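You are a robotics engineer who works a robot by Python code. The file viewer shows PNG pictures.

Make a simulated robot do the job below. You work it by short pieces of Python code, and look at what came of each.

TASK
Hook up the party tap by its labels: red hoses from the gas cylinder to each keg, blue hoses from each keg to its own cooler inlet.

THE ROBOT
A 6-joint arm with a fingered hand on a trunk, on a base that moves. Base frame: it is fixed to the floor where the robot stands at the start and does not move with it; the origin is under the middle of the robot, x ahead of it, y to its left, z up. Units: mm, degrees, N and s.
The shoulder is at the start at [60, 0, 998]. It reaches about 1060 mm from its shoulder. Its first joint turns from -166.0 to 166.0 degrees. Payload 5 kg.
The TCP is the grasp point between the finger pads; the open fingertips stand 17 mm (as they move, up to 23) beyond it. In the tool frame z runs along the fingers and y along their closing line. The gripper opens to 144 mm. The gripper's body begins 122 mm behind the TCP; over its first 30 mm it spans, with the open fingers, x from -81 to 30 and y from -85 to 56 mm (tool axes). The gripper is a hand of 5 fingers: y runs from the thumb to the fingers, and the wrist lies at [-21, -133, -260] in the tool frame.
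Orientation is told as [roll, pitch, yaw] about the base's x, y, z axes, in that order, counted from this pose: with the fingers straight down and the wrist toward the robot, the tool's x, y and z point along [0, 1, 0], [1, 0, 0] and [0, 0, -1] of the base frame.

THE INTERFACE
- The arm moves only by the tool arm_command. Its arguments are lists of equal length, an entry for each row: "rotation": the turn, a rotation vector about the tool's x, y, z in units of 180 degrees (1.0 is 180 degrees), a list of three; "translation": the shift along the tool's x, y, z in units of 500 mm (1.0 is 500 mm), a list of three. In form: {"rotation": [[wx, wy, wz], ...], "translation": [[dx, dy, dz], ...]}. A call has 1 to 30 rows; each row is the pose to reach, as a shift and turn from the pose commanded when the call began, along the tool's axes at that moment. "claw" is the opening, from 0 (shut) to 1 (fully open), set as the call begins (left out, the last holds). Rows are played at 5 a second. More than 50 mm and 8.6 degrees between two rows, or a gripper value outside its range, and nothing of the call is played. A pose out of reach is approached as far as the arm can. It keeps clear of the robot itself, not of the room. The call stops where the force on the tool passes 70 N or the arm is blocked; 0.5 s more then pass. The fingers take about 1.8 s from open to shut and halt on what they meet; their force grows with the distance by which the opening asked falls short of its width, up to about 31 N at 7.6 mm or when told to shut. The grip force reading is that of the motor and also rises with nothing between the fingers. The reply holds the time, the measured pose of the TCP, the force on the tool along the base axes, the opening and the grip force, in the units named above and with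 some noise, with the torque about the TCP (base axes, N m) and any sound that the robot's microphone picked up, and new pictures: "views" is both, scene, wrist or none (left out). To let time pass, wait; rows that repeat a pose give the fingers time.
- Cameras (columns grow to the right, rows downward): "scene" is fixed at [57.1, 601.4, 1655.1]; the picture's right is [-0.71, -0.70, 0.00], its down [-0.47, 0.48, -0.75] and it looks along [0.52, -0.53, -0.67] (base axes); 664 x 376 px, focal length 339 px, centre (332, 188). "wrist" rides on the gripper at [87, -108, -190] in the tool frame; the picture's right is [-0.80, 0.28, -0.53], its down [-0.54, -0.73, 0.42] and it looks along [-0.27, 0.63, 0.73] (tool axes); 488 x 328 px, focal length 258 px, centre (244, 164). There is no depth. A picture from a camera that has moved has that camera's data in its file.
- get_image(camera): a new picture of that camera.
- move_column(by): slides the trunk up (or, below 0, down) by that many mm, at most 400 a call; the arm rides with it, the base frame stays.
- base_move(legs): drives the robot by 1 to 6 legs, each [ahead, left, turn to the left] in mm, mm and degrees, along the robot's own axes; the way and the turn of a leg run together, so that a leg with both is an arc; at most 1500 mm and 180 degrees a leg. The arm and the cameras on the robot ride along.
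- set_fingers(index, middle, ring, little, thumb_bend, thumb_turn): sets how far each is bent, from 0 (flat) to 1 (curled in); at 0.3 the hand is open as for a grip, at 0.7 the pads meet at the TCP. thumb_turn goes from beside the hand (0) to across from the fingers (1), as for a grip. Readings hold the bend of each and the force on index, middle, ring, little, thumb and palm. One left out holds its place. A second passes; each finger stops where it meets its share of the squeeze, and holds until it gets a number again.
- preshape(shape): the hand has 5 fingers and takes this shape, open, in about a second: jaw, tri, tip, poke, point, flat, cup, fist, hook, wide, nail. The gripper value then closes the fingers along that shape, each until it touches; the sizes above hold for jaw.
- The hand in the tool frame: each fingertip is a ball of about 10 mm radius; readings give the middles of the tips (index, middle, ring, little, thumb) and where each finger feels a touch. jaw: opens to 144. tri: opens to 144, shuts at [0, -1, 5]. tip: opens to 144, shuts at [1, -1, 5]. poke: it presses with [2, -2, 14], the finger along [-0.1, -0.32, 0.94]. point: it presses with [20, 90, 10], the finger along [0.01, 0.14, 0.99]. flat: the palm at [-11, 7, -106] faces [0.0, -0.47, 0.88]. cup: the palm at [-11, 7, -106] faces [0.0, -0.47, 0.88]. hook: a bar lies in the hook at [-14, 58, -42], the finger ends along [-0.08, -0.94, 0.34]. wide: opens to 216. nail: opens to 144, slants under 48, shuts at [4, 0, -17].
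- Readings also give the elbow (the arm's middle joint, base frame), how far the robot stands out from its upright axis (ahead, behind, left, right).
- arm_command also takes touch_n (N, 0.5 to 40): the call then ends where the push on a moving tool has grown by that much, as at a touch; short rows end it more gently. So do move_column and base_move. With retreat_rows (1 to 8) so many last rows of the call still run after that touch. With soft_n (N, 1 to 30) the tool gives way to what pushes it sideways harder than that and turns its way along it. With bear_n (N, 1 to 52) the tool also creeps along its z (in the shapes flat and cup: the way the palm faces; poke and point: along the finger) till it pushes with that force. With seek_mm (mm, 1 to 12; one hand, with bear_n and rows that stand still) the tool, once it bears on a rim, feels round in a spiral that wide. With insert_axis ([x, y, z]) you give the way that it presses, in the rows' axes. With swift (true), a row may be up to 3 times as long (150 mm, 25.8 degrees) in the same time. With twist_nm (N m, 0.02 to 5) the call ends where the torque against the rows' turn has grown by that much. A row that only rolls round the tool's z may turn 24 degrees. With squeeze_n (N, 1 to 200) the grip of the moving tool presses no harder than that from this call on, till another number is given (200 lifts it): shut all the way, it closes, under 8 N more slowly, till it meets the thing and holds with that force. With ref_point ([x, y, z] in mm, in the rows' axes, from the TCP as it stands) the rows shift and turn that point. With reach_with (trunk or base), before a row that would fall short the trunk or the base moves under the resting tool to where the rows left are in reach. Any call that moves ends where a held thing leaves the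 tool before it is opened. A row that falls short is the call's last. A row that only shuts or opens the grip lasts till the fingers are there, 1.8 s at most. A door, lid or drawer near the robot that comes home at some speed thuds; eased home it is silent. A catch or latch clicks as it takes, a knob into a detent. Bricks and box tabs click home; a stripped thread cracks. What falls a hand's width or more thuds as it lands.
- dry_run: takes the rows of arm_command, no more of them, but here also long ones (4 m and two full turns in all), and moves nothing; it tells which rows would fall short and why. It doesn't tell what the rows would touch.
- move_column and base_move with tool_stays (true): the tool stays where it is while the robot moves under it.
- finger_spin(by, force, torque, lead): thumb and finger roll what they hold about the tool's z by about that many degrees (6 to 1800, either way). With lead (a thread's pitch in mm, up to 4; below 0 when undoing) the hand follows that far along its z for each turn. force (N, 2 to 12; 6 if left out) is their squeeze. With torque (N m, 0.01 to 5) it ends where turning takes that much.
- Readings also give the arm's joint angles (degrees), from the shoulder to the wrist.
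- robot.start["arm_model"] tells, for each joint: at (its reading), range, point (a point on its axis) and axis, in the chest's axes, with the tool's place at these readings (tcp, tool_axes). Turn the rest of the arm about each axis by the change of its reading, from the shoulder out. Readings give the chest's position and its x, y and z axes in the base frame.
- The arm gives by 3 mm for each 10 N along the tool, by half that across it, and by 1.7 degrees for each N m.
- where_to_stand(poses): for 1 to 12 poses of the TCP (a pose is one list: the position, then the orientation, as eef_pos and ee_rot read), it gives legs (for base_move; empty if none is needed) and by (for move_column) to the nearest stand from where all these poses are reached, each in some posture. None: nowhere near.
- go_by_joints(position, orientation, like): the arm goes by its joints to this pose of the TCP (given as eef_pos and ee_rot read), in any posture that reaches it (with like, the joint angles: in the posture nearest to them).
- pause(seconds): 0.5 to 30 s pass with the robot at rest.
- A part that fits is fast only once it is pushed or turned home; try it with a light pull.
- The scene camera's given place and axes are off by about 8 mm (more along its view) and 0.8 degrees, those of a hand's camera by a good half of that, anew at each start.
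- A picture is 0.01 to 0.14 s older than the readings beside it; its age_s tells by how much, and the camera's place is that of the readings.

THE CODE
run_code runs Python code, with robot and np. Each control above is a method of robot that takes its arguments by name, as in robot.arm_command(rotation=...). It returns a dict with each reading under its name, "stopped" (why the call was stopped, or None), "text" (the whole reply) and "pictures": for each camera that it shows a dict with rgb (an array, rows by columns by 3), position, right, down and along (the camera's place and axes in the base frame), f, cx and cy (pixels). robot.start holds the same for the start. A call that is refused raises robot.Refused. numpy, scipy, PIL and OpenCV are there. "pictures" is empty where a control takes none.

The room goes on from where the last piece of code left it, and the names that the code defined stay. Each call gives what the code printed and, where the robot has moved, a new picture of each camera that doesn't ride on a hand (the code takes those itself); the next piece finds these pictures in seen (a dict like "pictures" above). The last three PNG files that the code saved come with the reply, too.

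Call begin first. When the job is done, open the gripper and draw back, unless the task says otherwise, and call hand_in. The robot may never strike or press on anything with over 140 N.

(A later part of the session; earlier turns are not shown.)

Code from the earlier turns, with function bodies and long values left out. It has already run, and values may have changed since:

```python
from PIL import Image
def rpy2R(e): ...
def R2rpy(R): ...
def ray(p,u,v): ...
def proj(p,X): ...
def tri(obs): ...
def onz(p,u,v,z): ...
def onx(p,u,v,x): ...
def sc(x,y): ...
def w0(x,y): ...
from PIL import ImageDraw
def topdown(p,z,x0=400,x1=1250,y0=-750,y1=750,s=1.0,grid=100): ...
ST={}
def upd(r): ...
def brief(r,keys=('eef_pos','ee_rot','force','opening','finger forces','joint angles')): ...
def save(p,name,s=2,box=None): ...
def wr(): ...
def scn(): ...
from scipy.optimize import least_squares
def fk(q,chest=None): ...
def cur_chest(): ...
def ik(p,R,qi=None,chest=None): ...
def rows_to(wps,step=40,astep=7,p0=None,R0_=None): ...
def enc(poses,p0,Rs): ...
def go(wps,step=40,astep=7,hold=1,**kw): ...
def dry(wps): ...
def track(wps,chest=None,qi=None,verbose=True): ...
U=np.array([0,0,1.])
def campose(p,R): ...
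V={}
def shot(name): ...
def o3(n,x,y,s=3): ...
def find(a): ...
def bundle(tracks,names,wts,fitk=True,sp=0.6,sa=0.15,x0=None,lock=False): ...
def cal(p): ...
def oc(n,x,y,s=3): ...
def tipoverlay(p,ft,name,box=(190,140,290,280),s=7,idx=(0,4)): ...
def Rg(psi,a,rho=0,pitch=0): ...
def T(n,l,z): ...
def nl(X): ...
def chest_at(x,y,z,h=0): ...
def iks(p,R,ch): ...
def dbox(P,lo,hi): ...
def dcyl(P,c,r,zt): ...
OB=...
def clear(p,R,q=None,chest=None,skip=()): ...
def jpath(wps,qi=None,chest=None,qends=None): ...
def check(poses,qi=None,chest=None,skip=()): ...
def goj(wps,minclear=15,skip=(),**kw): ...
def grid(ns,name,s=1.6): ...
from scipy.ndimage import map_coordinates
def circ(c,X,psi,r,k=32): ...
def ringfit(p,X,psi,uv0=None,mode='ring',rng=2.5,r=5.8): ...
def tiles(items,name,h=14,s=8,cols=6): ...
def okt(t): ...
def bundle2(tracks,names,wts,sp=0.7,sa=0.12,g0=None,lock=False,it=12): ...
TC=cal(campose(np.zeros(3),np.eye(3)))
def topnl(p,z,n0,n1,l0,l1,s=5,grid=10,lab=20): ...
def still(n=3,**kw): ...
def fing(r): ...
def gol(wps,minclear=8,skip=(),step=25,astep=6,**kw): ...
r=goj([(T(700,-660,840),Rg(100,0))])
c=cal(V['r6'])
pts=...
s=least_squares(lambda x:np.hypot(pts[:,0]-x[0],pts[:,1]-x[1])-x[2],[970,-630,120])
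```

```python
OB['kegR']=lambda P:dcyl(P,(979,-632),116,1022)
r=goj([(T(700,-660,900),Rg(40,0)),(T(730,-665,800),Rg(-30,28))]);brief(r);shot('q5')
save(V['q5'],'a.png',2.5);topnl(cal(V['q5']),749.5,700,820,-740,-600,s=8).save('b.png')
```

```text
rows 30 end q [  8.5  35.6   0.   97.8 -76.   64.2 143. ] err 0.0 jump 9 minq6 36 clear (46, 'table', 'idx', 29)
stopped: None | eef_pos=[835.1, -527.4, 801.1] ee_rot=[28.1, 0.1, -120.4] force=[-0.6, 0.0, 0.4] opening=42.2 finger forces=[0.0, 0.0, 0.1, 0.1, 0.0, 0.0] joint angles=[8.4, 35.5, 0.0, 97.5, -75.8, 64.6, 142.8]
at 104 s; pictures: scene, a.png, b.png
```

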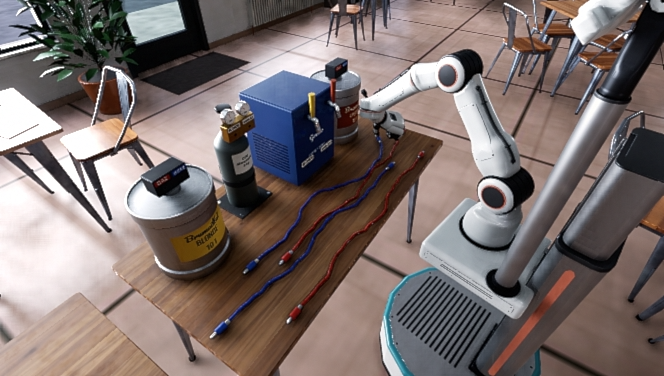

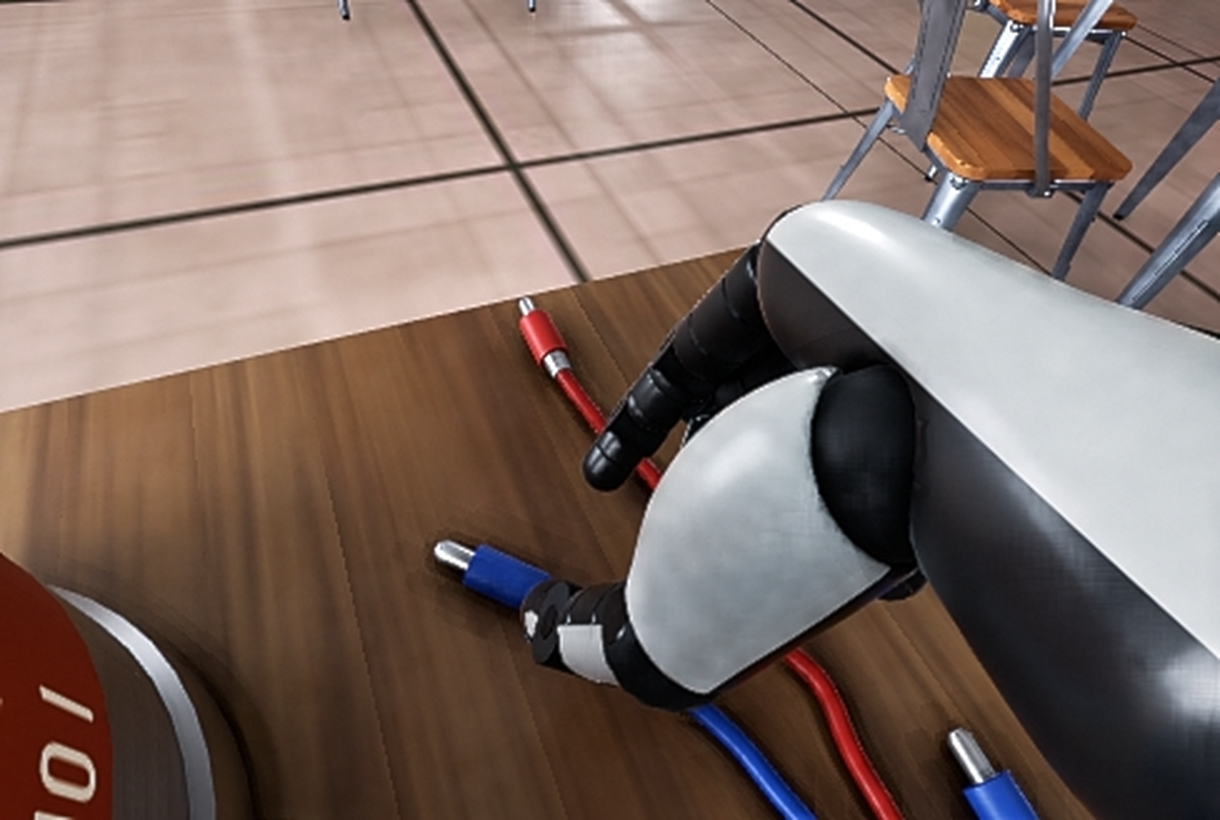

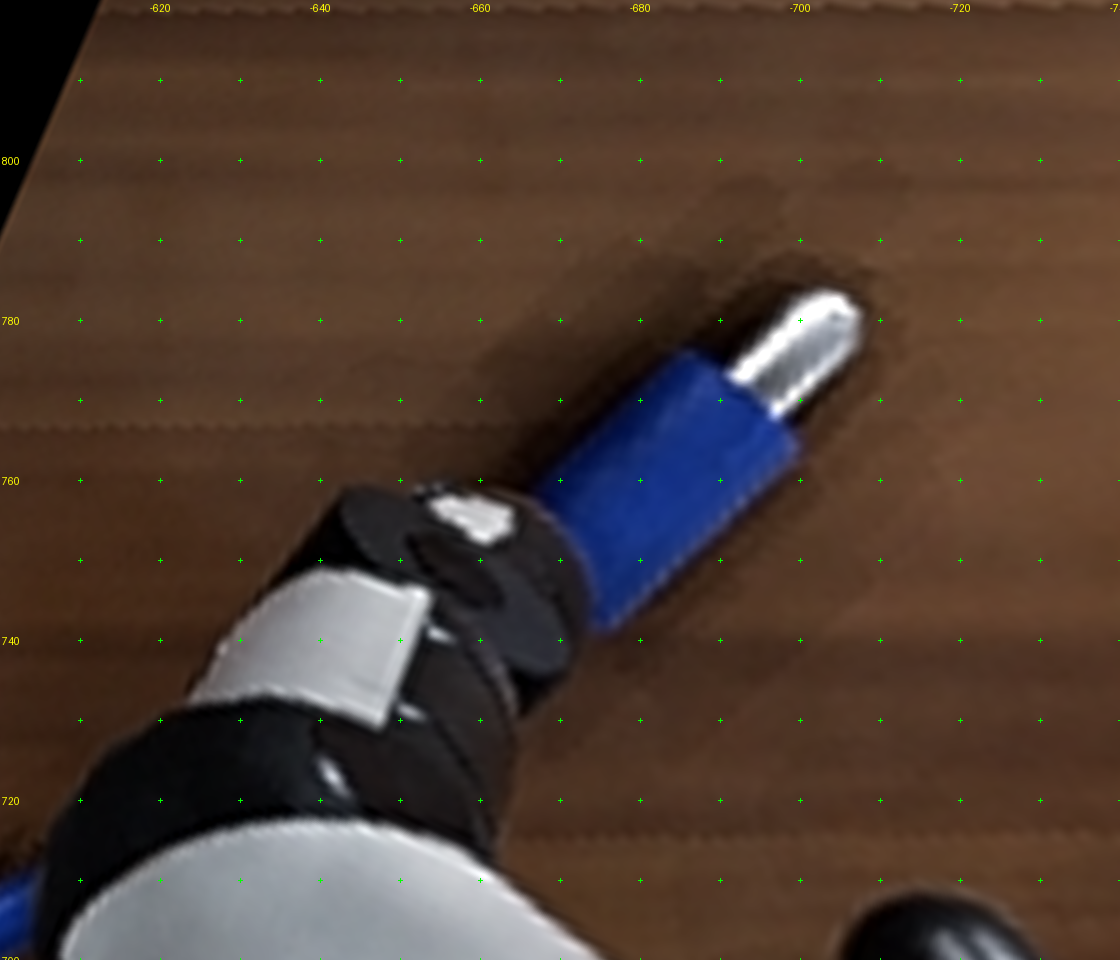

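```python
def hd(psi): return np.array([np.cos(np.radians(psi)),np.sin(np.radians(psi)),0])
def descend(front,psi,a=30,back=22,zlow=754):
    R=Rg(psi,a);p=front-back*hd(psi);p[2]=780
    r=gol([(p,R)],skip=(0,1,3,4,5),hold=3)
    p[2]=zlow
    r=gol([(p,R)],skip=(0,1,3,4,5),step=3,touch_n=2.5,hold=1);brief(r);fing(r);print('at',nl(ST['p']),'want',nl(p))
    return r
r=descend(T(770.5,-693.2,749.5),-37.4)
shot('q6');save(V['q6'],'a.png',6,(160,140,320,290));save(scn(),'b.png',8,(330,80,450,180))
```

```text
rows 2 end q [  7.6  43.8   0.   87.4 -75.5  71.2 144.7] err 0.0 jump 5 minq6 68 clear (22, 'kegR', 'cam', 1)
rows 3 end q [  7.6  46.4   0.   87.2 -76.1  69.6 147.5] err 0.0 jump 1 minq6 70 clear (22, 'kegR', 'cam', 0)
stopped: stopped in row 10: the force on the tool changed by as much as was asked; the commanded pose now lies on the row's line, as far along as the tool got | eef_pos=[862.0, -536.5, 759.0] ee_rot=[30.0, 0.0, -127.3] force=[0.2, -0.7, 0.4] opening=42.4 finger forces=[0.0, 0.0, 0.0, 0.0, 0.3, 0.1] joint angles=[7.7, 45.8, 0.0, 87.3, -76.0, 69.7, 146.9]
tips [-0.4, 30.6, 6.4] [0.1, -31.3, 4.2] touch [None, None, None, None, [-8.0, -33.9, 17.2]] F [0.0, 0.0, 0.0, 0.0, 0.3, 0.1] open 42.4 sound None
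at [ 755.7 -678.   759. ] want [ 755.6 -677.   754. ]
at 107 s; pictures: scene, a.png, b.png
```

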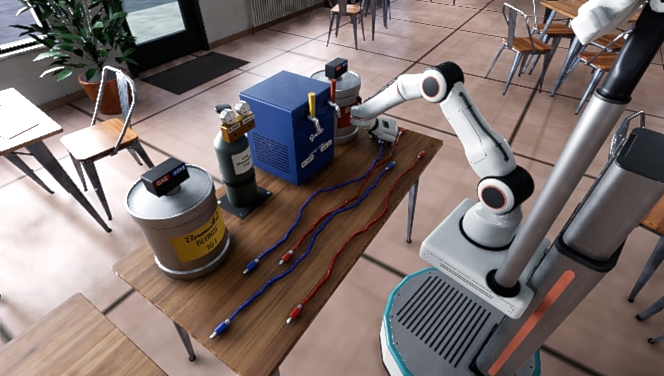

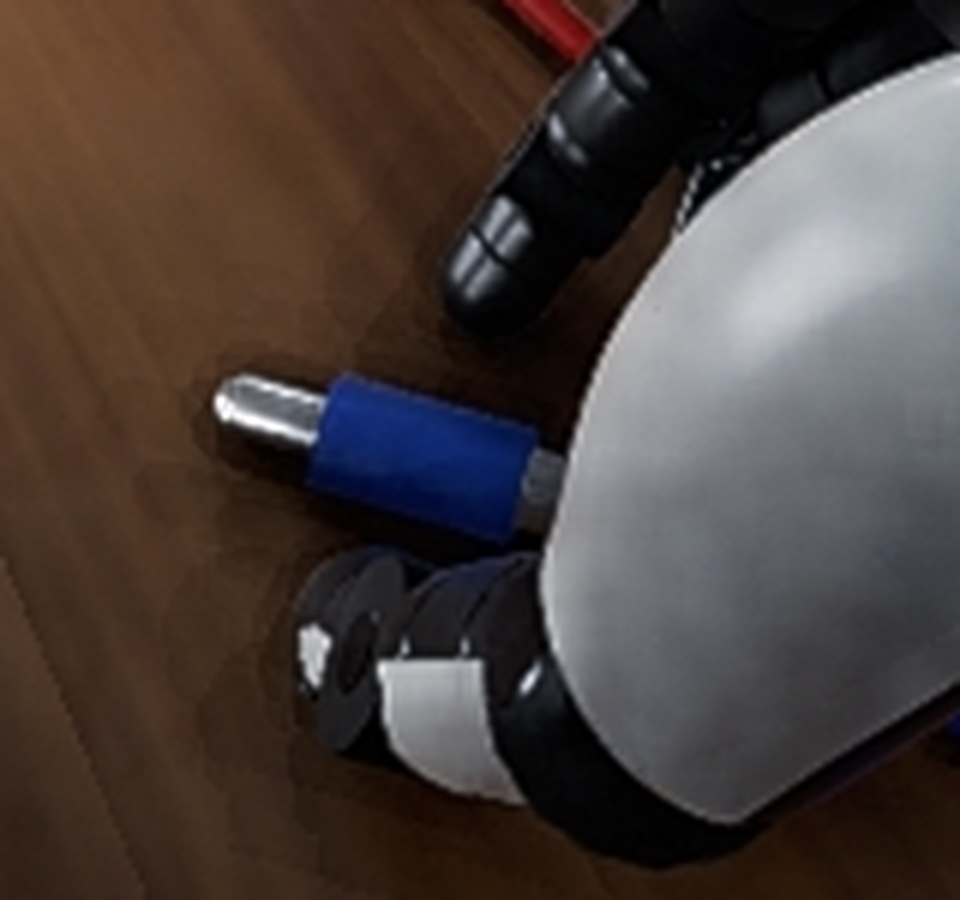

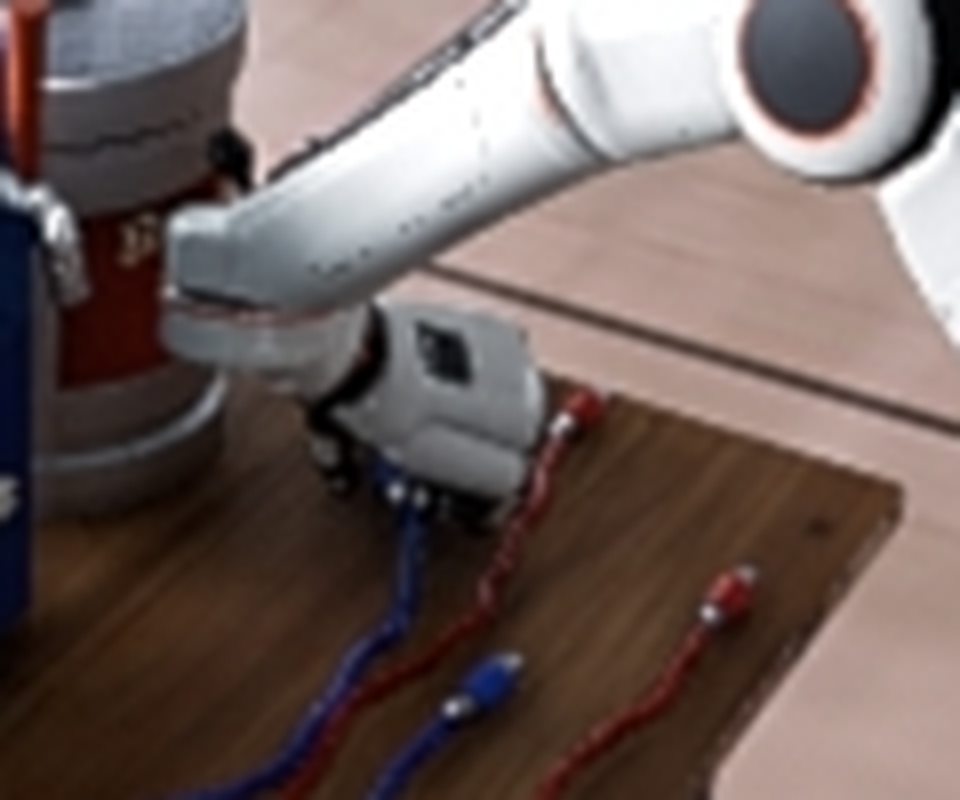

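```python
r=still(4,claw=0,squeeze_n=30);brief(r);fing(r);shot('q7')
r=still(3);fing(r)
r=gol([(ST['p']+U*40,ST['R'])],skip=(0,1,3,4,5),step=6);brief(r);fing(r);shot('q8')
box=(170,160,290,270)
Image.fromarray(np.hstack([np.array(save(V[n],'tmp.jpg',6,box)) for n in('q7','q8')])).save('a.png')
```

```text
stopped: None | eef_pos=[862.3, -536.0, 761.7] ee_rot=[30.3, 0.0, -127.2] force=[-0.1, -0.7, 8.4] opening=8.2 finger forces=[31.3, 0.0, 0.0, 0.0, 30.6, 0.1] joint angles=[7.6, 45.6, 0.0, 87.3, -76.2, 69.8, 146.9]
tips [2.2, 9.1, 4.8] [-6.8, -14.0, 2.2] touch [[-1.2, 4.3, 7.6], None, None, None, [-6.1, -6.7, 6.5]] F [31.3, 0.0, 0.0, 0.0, 30.6, 0.1] open 8.2 sound None
tips [3.5, 5.2, 2.7] [4.4, -9.3, 1.9] touch [[-1.3, 4.2, 11.3], None, None, None, [-1.7, -8.1, 12.0]] F [21.6, 0.0, 0.0, 0.0, 23.8, 0.0] open 7.6 sound None
rows 4 end q [  7.6  41.6   0.   87.6 -75.2  72.5 142.6] err 0.0 jump 1 minq6 71 clear (23, 'kegR', 'cam', 0)
stopped: stopped in row 6: the held thing left the tool; the commanded pose is now the measured one | eef_pos=[860.4, -535.7, 784.8] ee_rot=[30.0, 0.0, -127.2] force=[-0.2, 0.1, 0.8] opening=0.0 finger forces=[0.0, 0.1, 0.0, 0.0, 0.0, 0.0] joint angles=[7.7, 43.3, 0.0, 87.5, -75.5, 71.4, 144.2]
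tips [2.2, 8.2, 6.1] [0.3, -12.2, 4.6] touch None F [0.0, 0.1, 0.0, 0.0, 0.0, 0.0] open 0.0 sound None
at 113 s; pictures: scene, a.png
```

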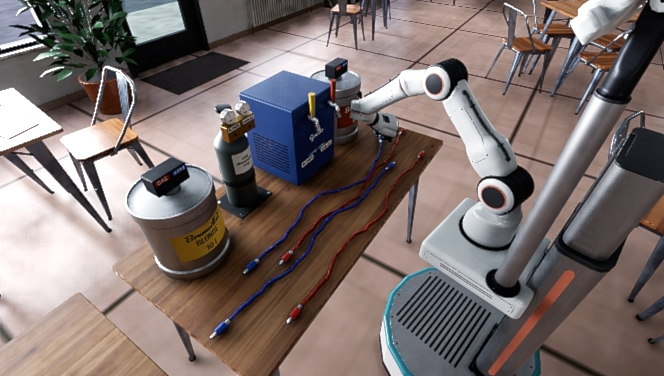

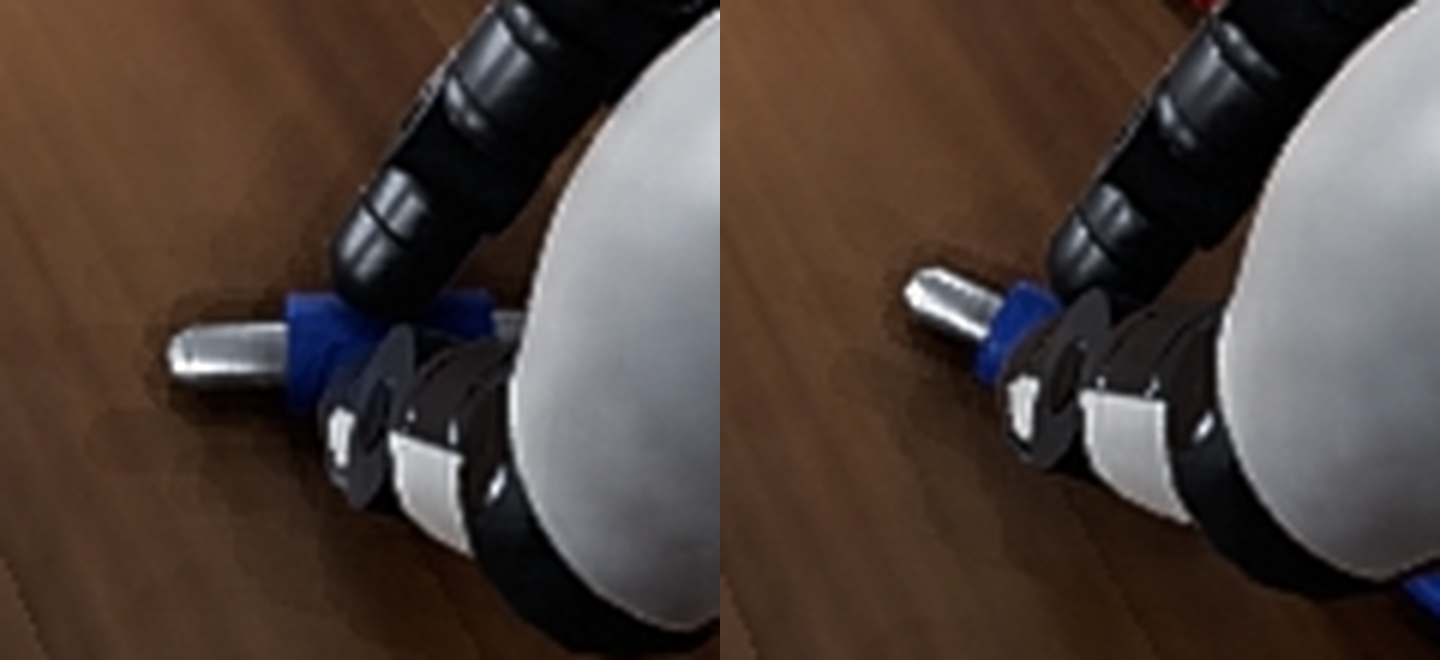

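```python
r=gol([(T(735,-655,795),Rg(-35,30))],skip=(0,1,3,4,5),claw=0.3,hold=4);brief(r)
r=upd(robot.preshape(shape='nail'));r=still(4,claw=0.25);fing(r)
shot('q9');save(V['q9'],'a.png',2.5);topnl(cal(V['q9']),749.5,700,820,-740,-600,s=8).save('b.png')
```

```text
rows 2 end q [  6.4  37.8   0.   95.5 -76.3  68.9 146.9] err 0.0 jump 4 minq6 69 clear (23, 'tapR', 'wrist', 0)
stopped: None | eef_pos=[839.2, -519.1, 794.9] ee_rot=[29.8, -0.1, -125.1] force=[0.4, -0.1, 0.4] opening=42.9 finger forces=[0.0, 0.1, 0.1, 0.0, 0.0, 0.0] joint angles=[6.5, 38.2, 0.0, 94.9, -76.3, 69.2, 146.5]
tips [3.1, 26.5, -16.6] [3.5, -28.9, -18.1] touch None F [0.0, 0.1, 0.0, 0.1, 0.0, 0.0] open 36.3 sound None
at 118 s; pictures: scene, a.png, b.png
```

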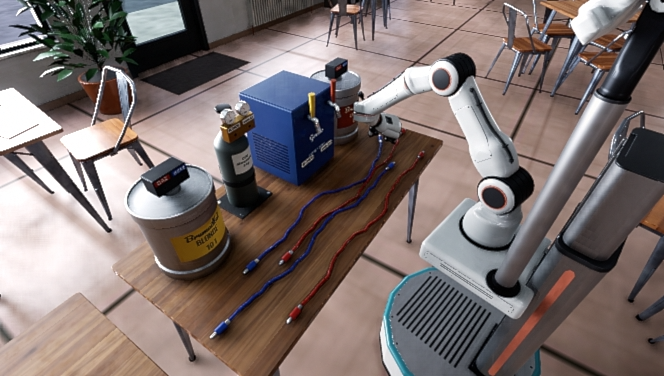

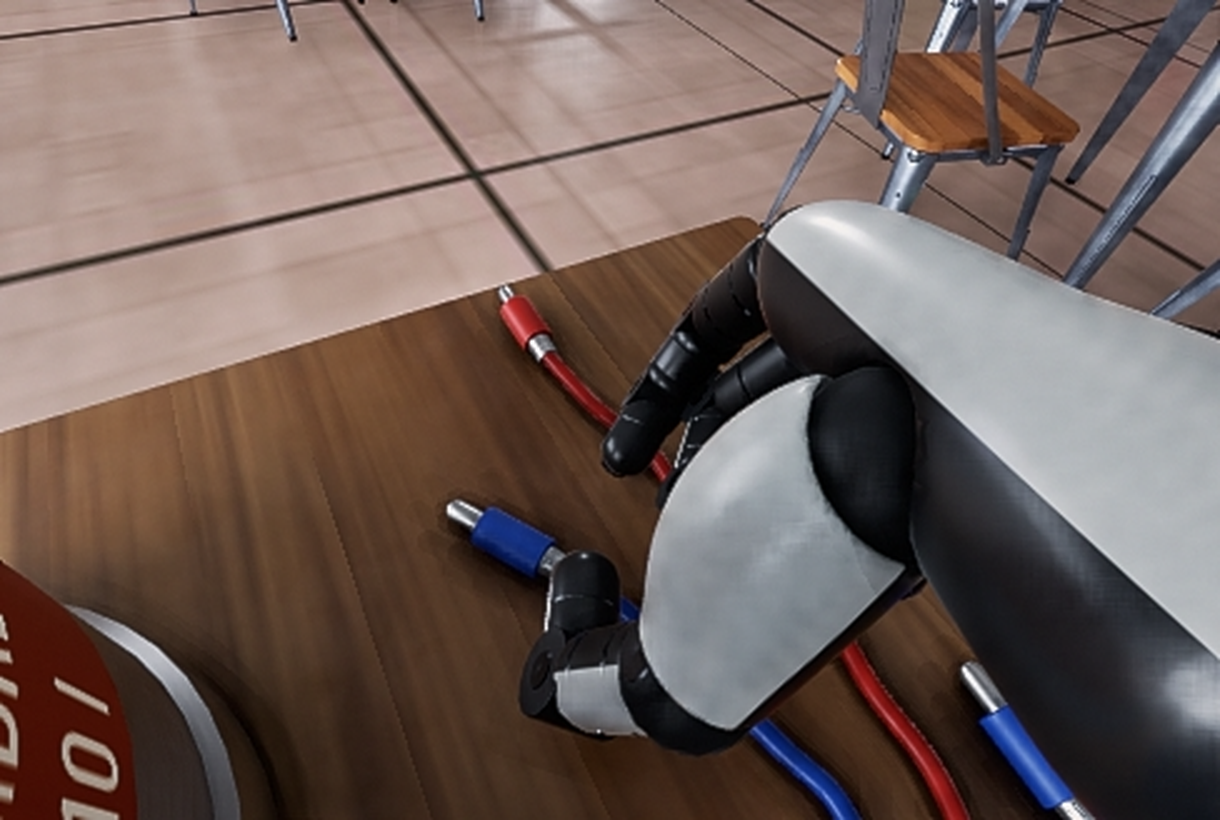

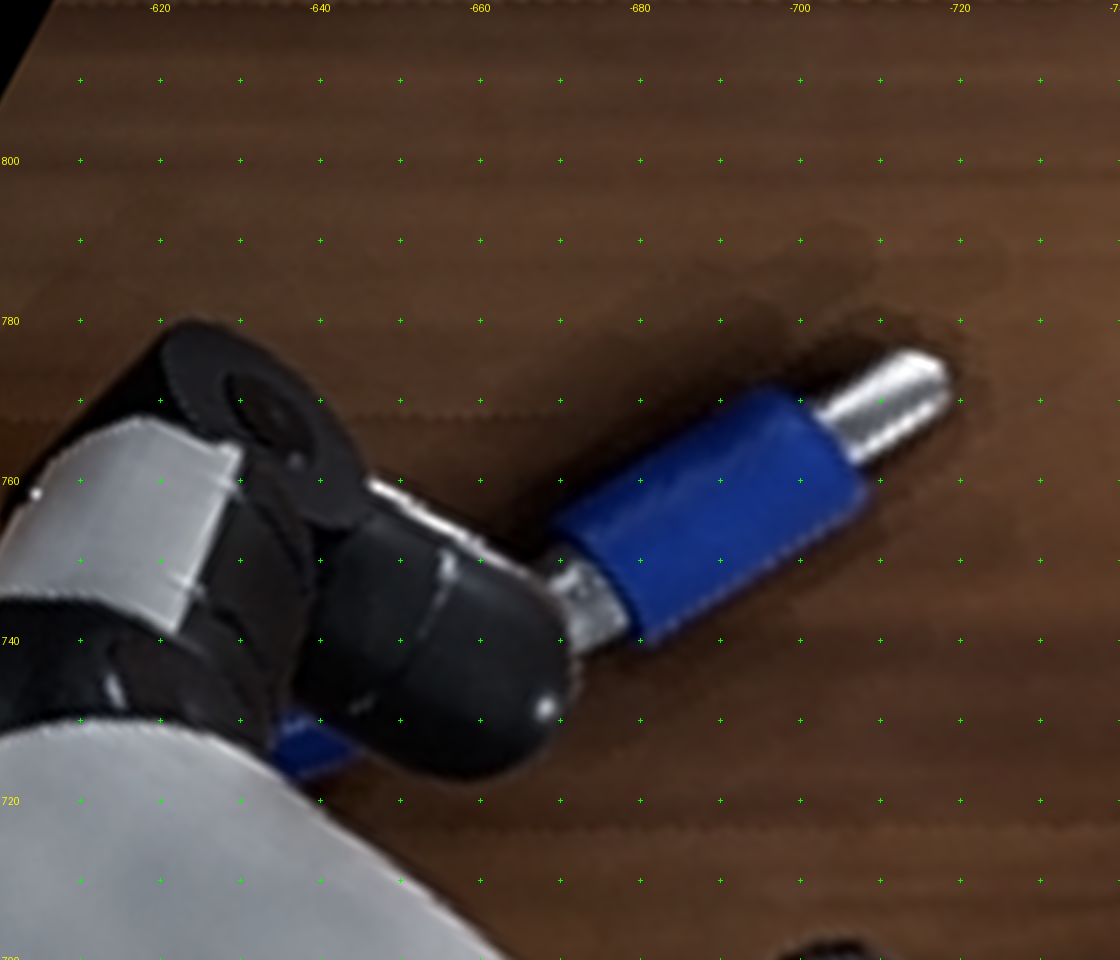

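```python
r=upd(robot.preshape(shape='tip'));r=still(5,claw=0.24);fing(r)
def descend(front,psi,a=30,rho=-5,back=22,zlow=752,tn=3):
    R=Rg(psi,a,rho);p=front-back*hd(psi);p[2]=778
    s=np.cross(U,hd(psi));p=p+s*np.sin(np.radians(rho))*5
    r=gol([(p,R)],skip=(0,1,3,4,5),hold=3)
    p[2]=zlow
    r=gol([(p,R)],skip=(0,1,3,4,5),step=3,touch_n=tn,hold=1);brief(r);fing(r);print('at',nl(ST['p']),'want',nl(p))
    return r
r=descend(T(764.2,-703,749.5),-48.7,a=28,rho=-6)
shot('q6');save(V['q6'],'a.png',6,(160,140,320,290))
```

```text
tips [0.0, 26.7, 4.6] [0.0, -29.4, 4.5] touch None F [0.0, 0.0, 0.1, 0.0, 0.0, 0.0] open 33.8 sound None
rows 3 end q [  9.6  46.3   0.   80.3 -66.8  76.6 142.7] err 0.0 jump 5 minq6 71 clear (18, 'kegR', 'cam', 2)
rows 3 end q [  9.6  48.6   0.   80.3 -66.9  74.6 145.2] err 0.0 jump 1 minq6 75 clear (18, 'kegR', 'cam', 2)
stopped: stopped in row 8: the force on the tool changed by as much as was asked; the commanded pose now lies on the row's line, as far along as the tool got | eef_pos=[859.7, -543.0, 761.9] ee_rot=[28.0, 6.1, -138.8] force=[0.6, -0.4, 0.3] opening=34.5 finger forces=[0.1, 0.1, 0.1, 0.0, 0.0, 0.0] joint angles=[9.6, 47.7, 0.0, 80.4, -66.8, 75.2, 144.4]
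tips [0.0, 26.7, 4.6] [0.0, -29.4, 4.5] touch None F [0.1, 0.1, 0.1, 0.0, 0.0, 0.0] open 34.5 sound None
at [ 752.3 -684.   761.9] want [ 752.3 -684.5  752. ]
at 125 s; pictures: scene, a.png
```

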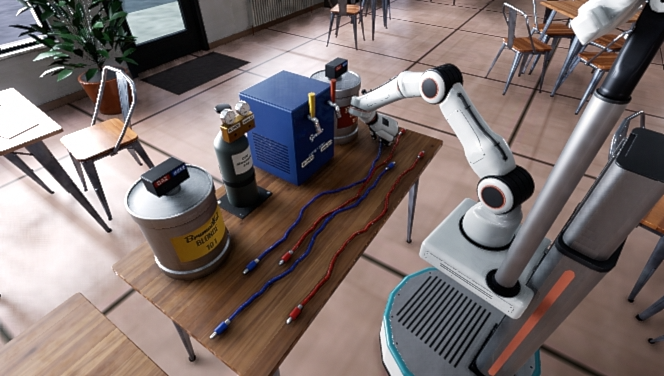

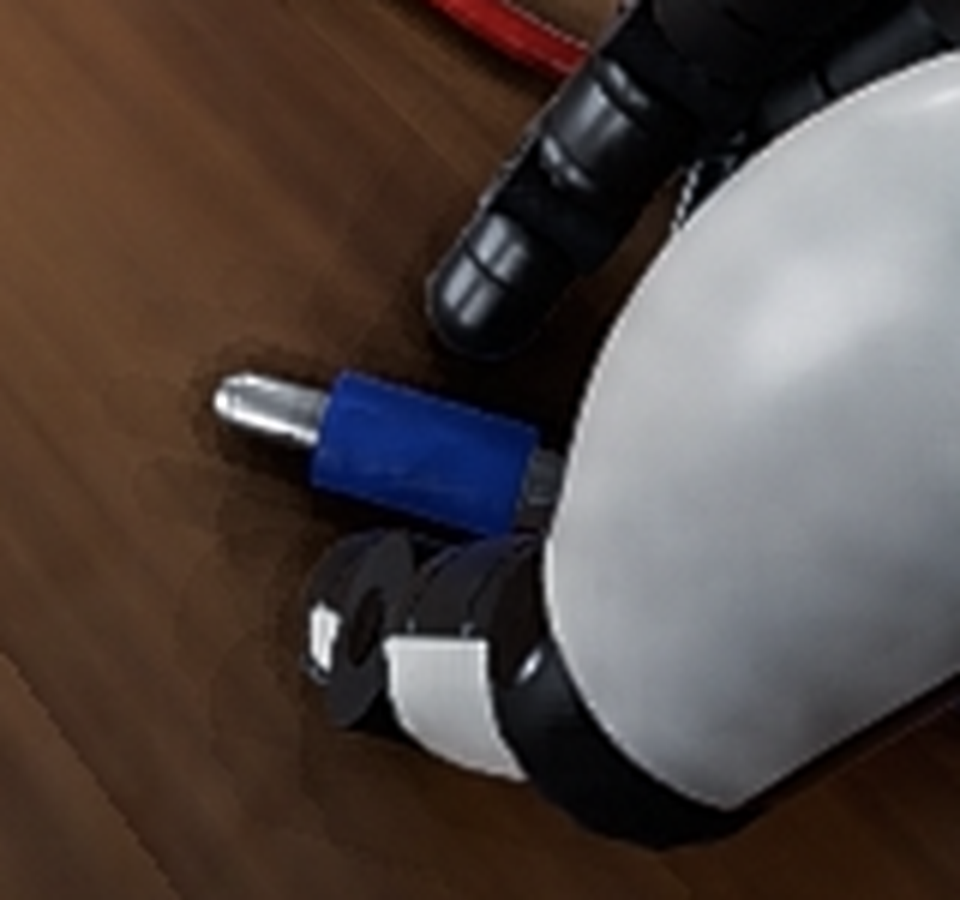

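```python
r=go([(ST['p']-U*2.0,ST['R'])],step=1,hold=3);brief(r);fing(r);print(r.get('mean force'))
```

```text
stopped: None | eef_pos=[859.4, -543.2, 762.0] ee_rot=[28.2, 6.1, -138.7] force=[1.1, -1.5, 3.4] opening=33.2 finger forces=[3.8, 0.0, 0.0, 0.1, 0.0, 0.0] joint angles=[9.5, 47.7, 0.0, 80.4, -67.0, 75.2, 144.6]
tips [-0.4, 26.6, 5.9] [0.0, -29.4, 4.5] touch [[-6.8, 27.2, 15.3], None, None, None, None] F [3.8, 0.0, 0.0, 0.1, 0.0, 0.0] open 33.2 sound None
[0.03, 0.01, 3.95]
at 126 s; pictures: scene
```

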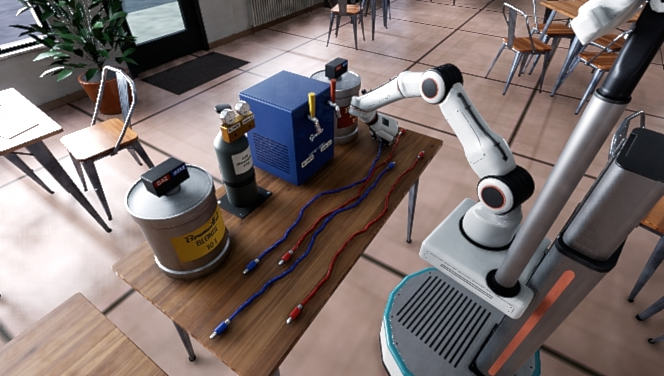

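```python
r=descend(T(764.2,-703,749.5),-48.7,a=26,rho=-2)
r=still(3,claw=0,squeeze_n=13);brief(r);fing(r);shot('q7')
for i in range(2):
    r=still(5);fing(r)
r=gol([(ST['p']+U*20,ST['R'])],skip=(0,1,3,4,5),step=5);brief(r);fing(r);shot('q8')
Image.fromarray(np.hstack([np.array(save(V[n],'tmp.jpg',6,box)) for n in('q7','q8')])).save('a.png')
```

```text
rows 1 end q [  8.9  49.    0.   75.9 -69.   83.1 137.1] err 0.0 jump 8 minq6 83 clear (1, 'kegR', 'cam', 0)
Traceback (most recent call last):
  File "code41", line 2, in <module>
    r=descend(T(764.2,-703,749.5),-48.7,a=26,rho=-2)
  File "code39", line 6, in descend
    r=gol([(p,R)],skip=(0,1,3,4,5),hold=3)
  File "code32", line 4, in gol
    assert w<3 and c>=minclear,'unsafe'
           ^^^^^^^^^^^^^^^^^^^
AssertionError: unsafe
at 126 s; pictures: none, as the robot has not moved
```

```python
r=descend(T(764.2,-703,749.5),-48.7,a=30,rho=-2)
r=still(3,claw=0,squeeze_n=13);brief(r);fing(r);shot('q7')
for i in range(2):
    r=still(5);fing(r)
r=gol([(ST['p']+U*20,ST['R'])],skip=(0,1,3,4,5),step=5);brief(r);fing(r);shot('q8')
Image.fromarray(np.hstack([np.array(save(V[n],'tmp.jpg',6,box)) for n in('q7','q8')])).save('a.png')
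```

```text
rows 1 end q [  8.   48.2   0.   79.  -71.7  80.6 143.9] err 0.0 jump 5 minq6 81 clear (10, 'kegR', 'cam', 0)
rows 3 end q [  8.   50.6   0.   78.8 -71.8  78.8 146.4] err 0.0 jump 1 minq6 79 clear (9, 'kegR', 'cam', 0)
stopped: stopped in row 7: the force on the tool changed by as much as was asked; the commanded pose now lies on the row's line, as far along as the tool got | eef_pos=[859.3, -541.8, 760.0] ee_rot=[29.9, 2.0, -138.6] force=[-0.7, -0.1, 0.7] opening=33.7 finger forces=[0.9, 0.0, 0.0, 0.0, 0.1, 0.1] joint angles=[8.1, 49.8, 0.0, 79.0, -71.8, 79.1, 145.6]
tips [-0.2, 27.0, 5.3] [0.0, -29.4, 4.5] touch [[-6.7, 27.6, 16.8], None, None, None, None] F [0.9, 0.0, 0.0, 0.0, 0.1, 0.1] open 33.7 sound None
at [ 752.2 -682.8  760. ] want [ 752.6 -684.3  752. ]
stopped: None | eef_pos=[859.4, -541.8, 760.0] ee_rot=[30.0, 2.0, -138.6] force=[0.3, 0.5, 0.3] opening=6.4 finger forces=[12.2, 0.1, 0.0, 0.0, 11.5, 0.0] joint angles=[8.1, 49.8, 0.0, 79.1, -71.7, 79.1, 145.6]
tips [2.4, 10.3, 6.1] [0.0, -17.8, 4.6] touch [[0.0, 6.3, 8.5], None, None, None, [-1.2, -11.3, 6.5]] F [12.2, 0.1, 0.0, 0.0, 11.5, 0.0] open 6.4 sound None
tips [2.4, 10.3, 6.1] [0.0, -17.8, 4.6] touch [[0.0, 4.9, 7.8], None, None, None, [-1.4, -11.3, 7.4]] F [12.1, 0.0, 0.1, 0.1, 11.5, 0.1] open 6.4 sound None
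tips [2.4, 10.3, 6.1] [1.1, -17.5, 3.9] touch [[0.1, 5.3, 7.8], None, None, None, [-0.6, -11.2, 8.0]] F [12.3, 0.0, 0.0, 0.1, 11.7, 0.1] open 5.6 sound None
rows 2 end q [  7.9  47.8   0.   79.4 -71.7  80.7 143.9] err 0.0 jump 1 minq6 80 clear (11, 'kegR', 'cam', 0)
stopped: None | eef_pos=[860.2, -543.4, 778.6] ee_rot=[29.9, 2.2, -138.4] force=[0.1, -0.6, -0.7] opening=5.6 finger forces=[12.2, 0.0, 0.0, 0.0, 11.6, 0.0] joint angles=[8.1, 47.8, 0.0, 79.3, -71.7, 80.4, 143.8]
tips [2.4, 10.3, 6.1] [1.1, -17.5, 3.9] touch [[-0.5, 5.9, 7.4], None, None, None, [-0.8, -11.5, 8.4]] F [12.2, 0.0, 0.0, 0.0, 11.6, 0.0] open 5.6 sound None
at 134 s; pictures: scene, a.png
```

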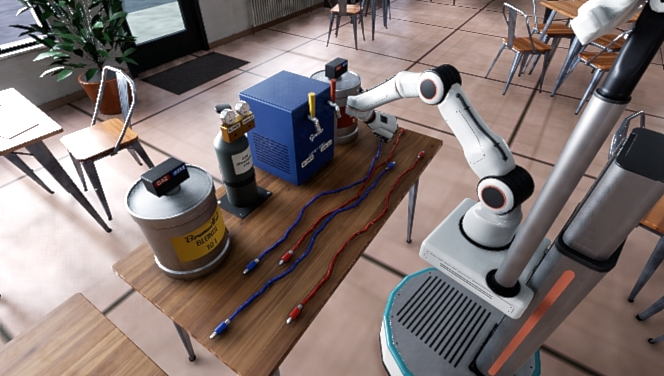

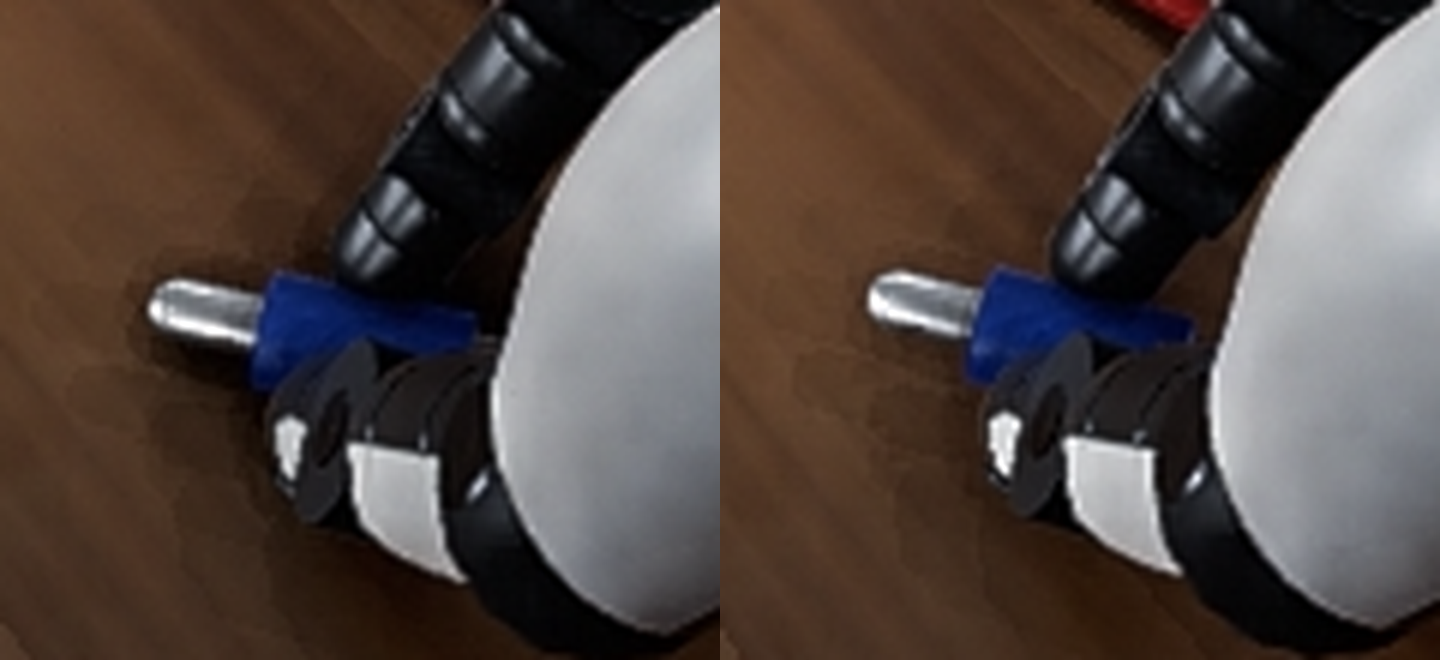

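```python
def plugpts(c,F,d,rn=4.75):
    """silhouette points (uv, outward normal, part)"""
    v=F-c['position'];v=v/np.linalg.norm(v);s=np.cross(d,v);s/=np.linalg.norm(s);w=np.cross(s,d) # w points away from camera
    out=[]
    def add(X,nrm,part):
        a=proj(c,X);b=proj(c,X+.2*nrm)-a;out.append((a,b/np.linalg.norm(b),part))
    for sg in (1,-1):
        for t in np.arange(-30.5,-1,1.5): add(F+t*d+sg*9*s,sg*s,'side')
        for t in np.arange(3.5,13.6,1.25): add(F+t*d+sg*rn*s,sg*s,'nose')
    dp=d-v*(d@v);dp/=np.linalg.norm(dp)
    for a in np.radians(np.arange(-70,71,14)):
        m=np.cos(a)*dp+np.sin(a)*s;add(F+(NL-rn)*d+rn*m,m,'tip')
    for t,sg,part in((0,1,'front'),(-32,-1,'rear')):
        k=1 if sg*(d@v)>0 else -1
        for a in np.radians(np.arange(-70,71,14)): add(F+t*d+9*(np.sin(a)*s-np.cos(a)*w),sg*d,part)
    return out
NL=18.
def drawplug(p,c,F,d,name=None,s=9,rn=4.75,h=(48,34),extra=()):
    m=proj(c,F-5*d);x0,y0=int(m[0])-h[0],int(m[1])-h[1]
    im=Image.fromarray(p['rgb']).crop((x0,y0,x0+2*h[0],y0+2*h[1])).resize((2*h[0]*s,2*h[1]*s),Image.BICUBIC)
    im=Image.fromarray((255*(np.array(im)/255.)**.7).astype('u1'));dr=ImageDraw.Draw(im)
    for a,b,part in plugpts(c,F,d,rn):
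        x,y=(a-[x0,y0])*s;dr.ellipse([x-1.5,y-1.5,x+1.5,y+1.5],fill=(0,255,0))
    for a in extra:
        x,y=(a-[x0,y0])*s;dr.ellipse([x-1.5,y-1.5,x+1.5,y+1.5],fill=(255,255,0))
    if name: im.save(name)
    return im
p7=V['q7'];F0=p7['tR'].T@(T(764.2,-703,749.5)-p7['tp']);d0=p7['tR'].T@hd(-48.7);print(F0,d0*100)
drawplug(V['q8'],TC,F0,d0,'a.png')
wps=[(T(748,-680,830),Rg(-35,30)),(T(750,-665,950),Rg(0,30)),(T(780,-658,1075),Rg(10.4,30)),(T(865,-658,1068),Rg(10.4,30))]
r=gol(wps,skip=(0,1),step=20,astep=4);brief(r);fing(r);shot('i1')
drawplug(V['i1'],TC,F0,d0,'b.png');save(V['i1'],'c.png',2.5)
```

```text
[15.1  0.7 20.8] [86.6  0.2 50. ]
rows 25 end q [ 13.2  23.6   0.   76.4 -47.8  51.4  80.6] err 0.0 jump 5 minq6 41 clear (16, 'kegR', 'cam', 0)
stopped: None | eef_pos=[967.5, -497.1, 1066.3] ee_rot=[29.9, -0.1, -79.9] force=[0.5, 0.5, -0.6] opening=5.7 finger forces=[11.8, 0.0, 0.0, 0.0, 11.2, 0.0] joint angles=[13.0, 24.0, 0.0, 75.8, -48.2, 52.0, 80.7]
tips [2.4, 10.3, 6.1] [1.1, -17.5, 3.9] touch [[0.3, 5.6, 8.0], None, None, None, [-0.2, -10.1, 7.0]] F [11.8, 0.0, 0.0, 0.0, 11.2, 0.0] open 5.7 sound None
at 140 s; pictures: scene, a.png, b.png, c.png
```

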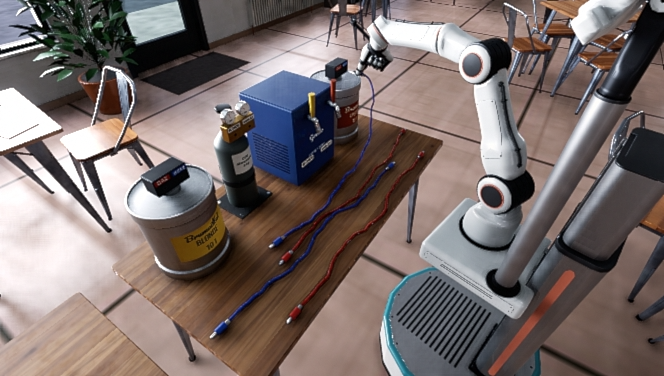

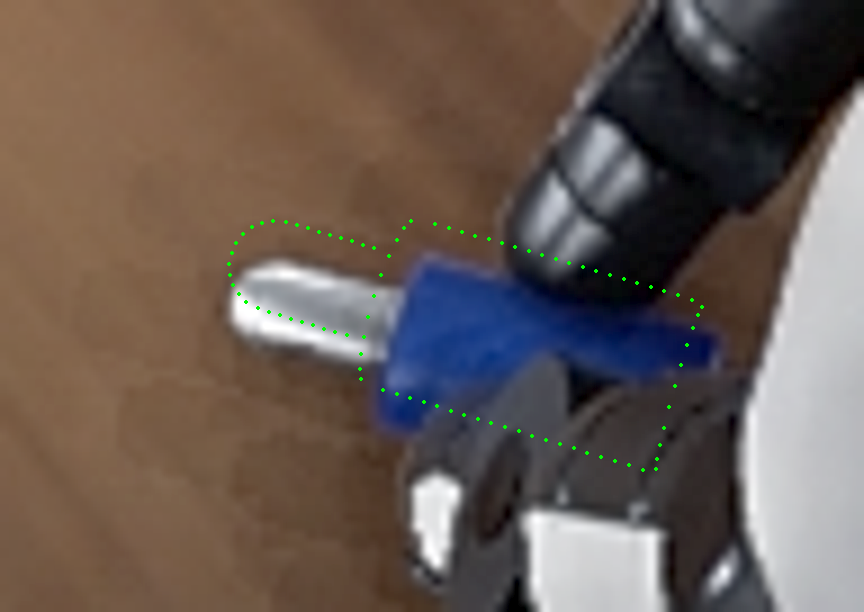

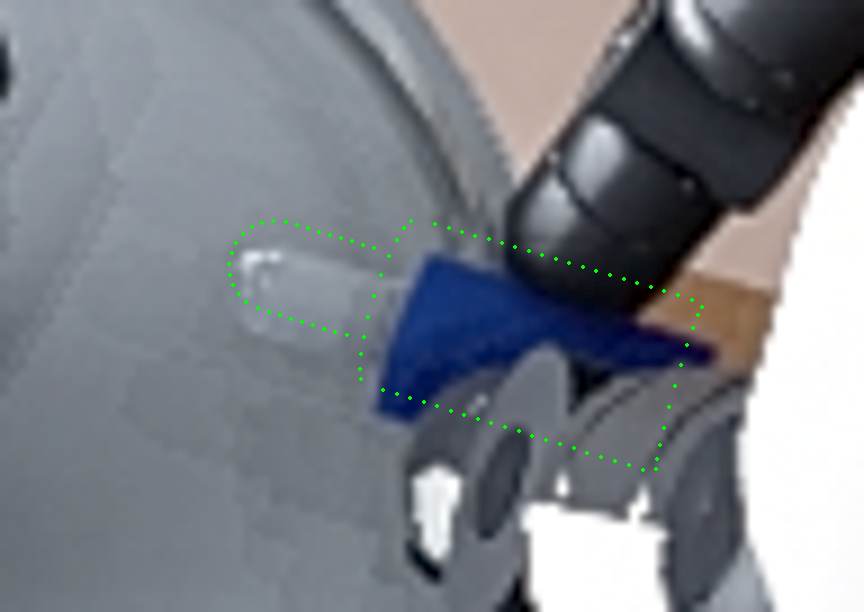

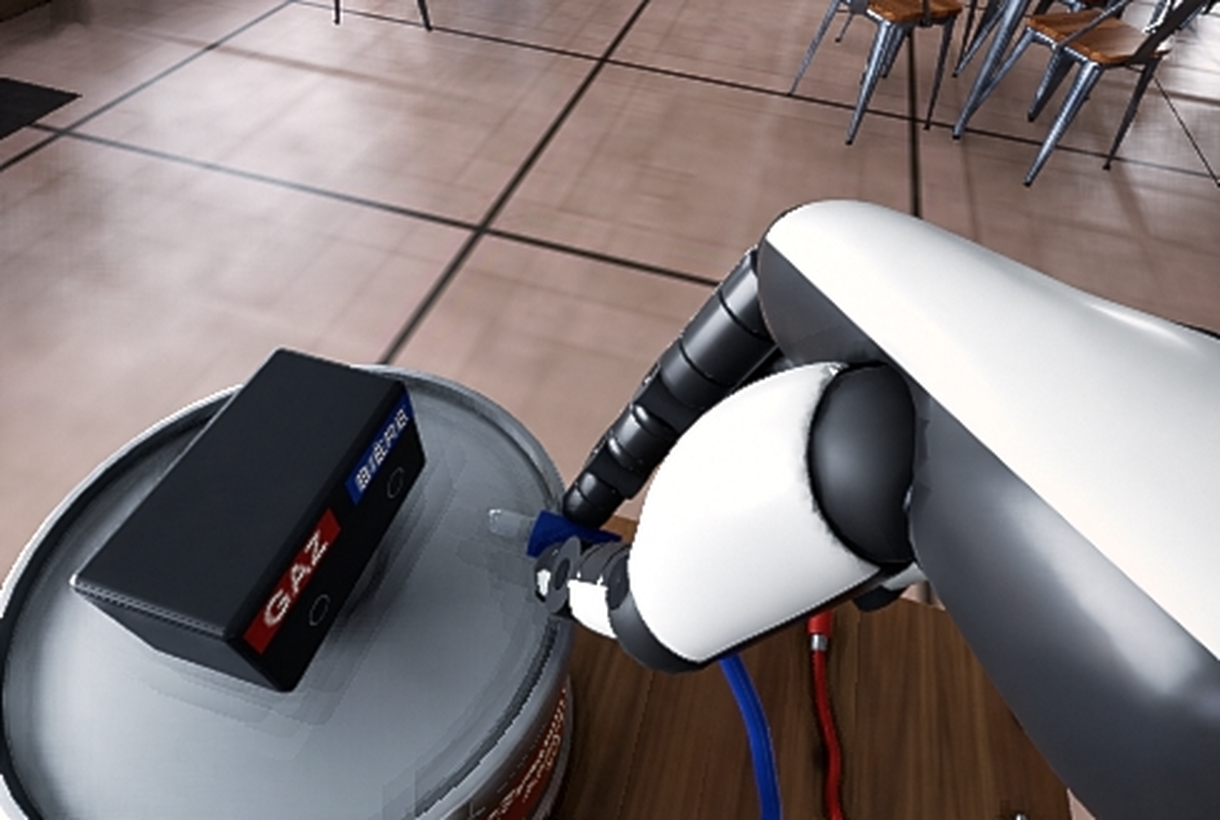

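```python
def colmap(p,col):
    a=p['rgb'].astype(float)+12
    if col=='b': return np.log(a[...,2]/(.5*(a[...,0]+a[...,1])))
    return np.log(a[...,0]/(.5*(a[...,1]+a[...,2])))
def edges(p,c,F,d,col,rng=3,usenose=True):
    cm=colmap(p,col);gr=np.log(p['rgb'].astype(float).mean(2)+20);rn=4.75 if col=='b' else 4.0
    ts=np.arange(-rng-1.5,rng+1.51,.25);res=[]
    inside=map_coordinates(cm,(proj(c,F-4*d)[::-1]-.5)[:,None],order=1)[0]
    for i,(a,nv,part) in enumerate(plugpts(c,F,d,rn)):
        P=a+ts[:,None]*nv;co=[P[:,1]-.5,P[:,0]-.5]
        if part in('side','front','rear'):
            pr=map_coordinates(cm,co,order=1);g_=pr[:-8]-pr[8:];k=g_.argmax()
            if g_[k]>.35 and 0<k<len(g_)-1 and pr[k]>.55*inside:
                # half level in linear colour
                A=np.array([map_coordinates(p['rgb'][...,j].astype(float),co,order=1) for j in range(3)]).T
                lo,hi=max(k-2,0),min(k+10,len(ts)-1);e=A[hi]-A[lo]
                if A[hi].max()<45 and A[hi].max()<A[lo].max()*.6 and part=='side' and c is TC: continue
                f=(A[lo:hi+1]-A[lo])@e/(e@e);j=np.argmax(f>.5)
                t=ts[lo+j-1]+.25*(.5-f[j-1])/(f[j]-f[j-1])
                res.append((i,a+t*nv,nv,1. if part=='side' else .6))
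        elif usenose:
            pr=map_coordinates(gr,co,order=1);g_=pr[:-6]-pr[6:];k=g_.argmax()
            if g_[k]>.35 and 0<k<len(g_)-1: res.append((i,a+ts[k+3]*nv,nv,.7))
    return res
def fitplug(p,c,F,d,col,prior,rngs=(5,3,2,1.5),usenose=True,occl=None):
    rn=4.75 if col=='b' else 4.0
    e1=np.cross(d,[.1,.2,1]);e1/=np.linalg.norm(e1);e2=np.cross(d,e1);F0_,d0_=F.copy(),d.copy();x=np.zeros(5)
    def un(x):
        dd=d0_+x[3]*.02*e1+x[4]*.02*e2;return F0_+x[:3],dd/np.linalg.norm(dd)
    for rg in rngs:
        E=edges(p,c,*un(x),col,rg,usenose)
        if occl is not None: E=[e for e in E if not occl(e[1])]
        def f(x):
            F_,d_=un(x);pp=plugpts(c,F_,d_,rn)
            return np.r_[[(pp[i][0]-q)@nv*w/.4 for i,q,nv,w in E],prior(F_,d_)]
        s=least_squares(f,x,loss='soft_l1');x=s.x
    return (*un(x),[q for i,q,nv,w in E])
def thumbocc(ft):
    t=proj(TC,np.array(ft[4]))
    return lambda q:(q[0]>t[0]-19 and q[1]>t[1]-3) or (q[0]>t[0]-12 and q[1]>t[1]-12)
ft=ST['r']['fingertips'];print(proj(TC,np.array(ft[4])))
up7=p7['tR'].T@U;h7=749.5-p7['tp'][2]
F7,d7,E=fitplug(p7,TC,F0+[-2,-3,0],d0,'b',lambda F,d:[(F@up7-h7)/.1,(d@up7)/.003],occl=thumbocc(ft))
print(F7,d7*100);a=drawplug(p7,TC,F7,d7,extra=E,s=7)
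def handprior(Fr,dr,back=18,sy=.7,syaw=.03):
    g0=Fr-back*dr
    return lambda F,d:[((F-back*d)[1]-g0[1])/sy,(d[1]-dr[1])/syaw]
F1,d1,E=fitplug(V['i1'],TC,F7,d7,'b',handprior(F7,d7),occl=thumbocc(ft),usenose=False)
print(F1,d1*100);b=drawplug(V['i1'],TC,F1,d1,extra=E,s=7)
Image.fromarray(np.hstack([a,b])).save('a.png')
```

```text
[226.8 229.2]
[12.2 -3.2 19.3] [86.2 -8.6 50. ]
[13.2 -2.3 20.1] [93.9 -5.6 34.1]
at 140 s; pictures: a.png
```

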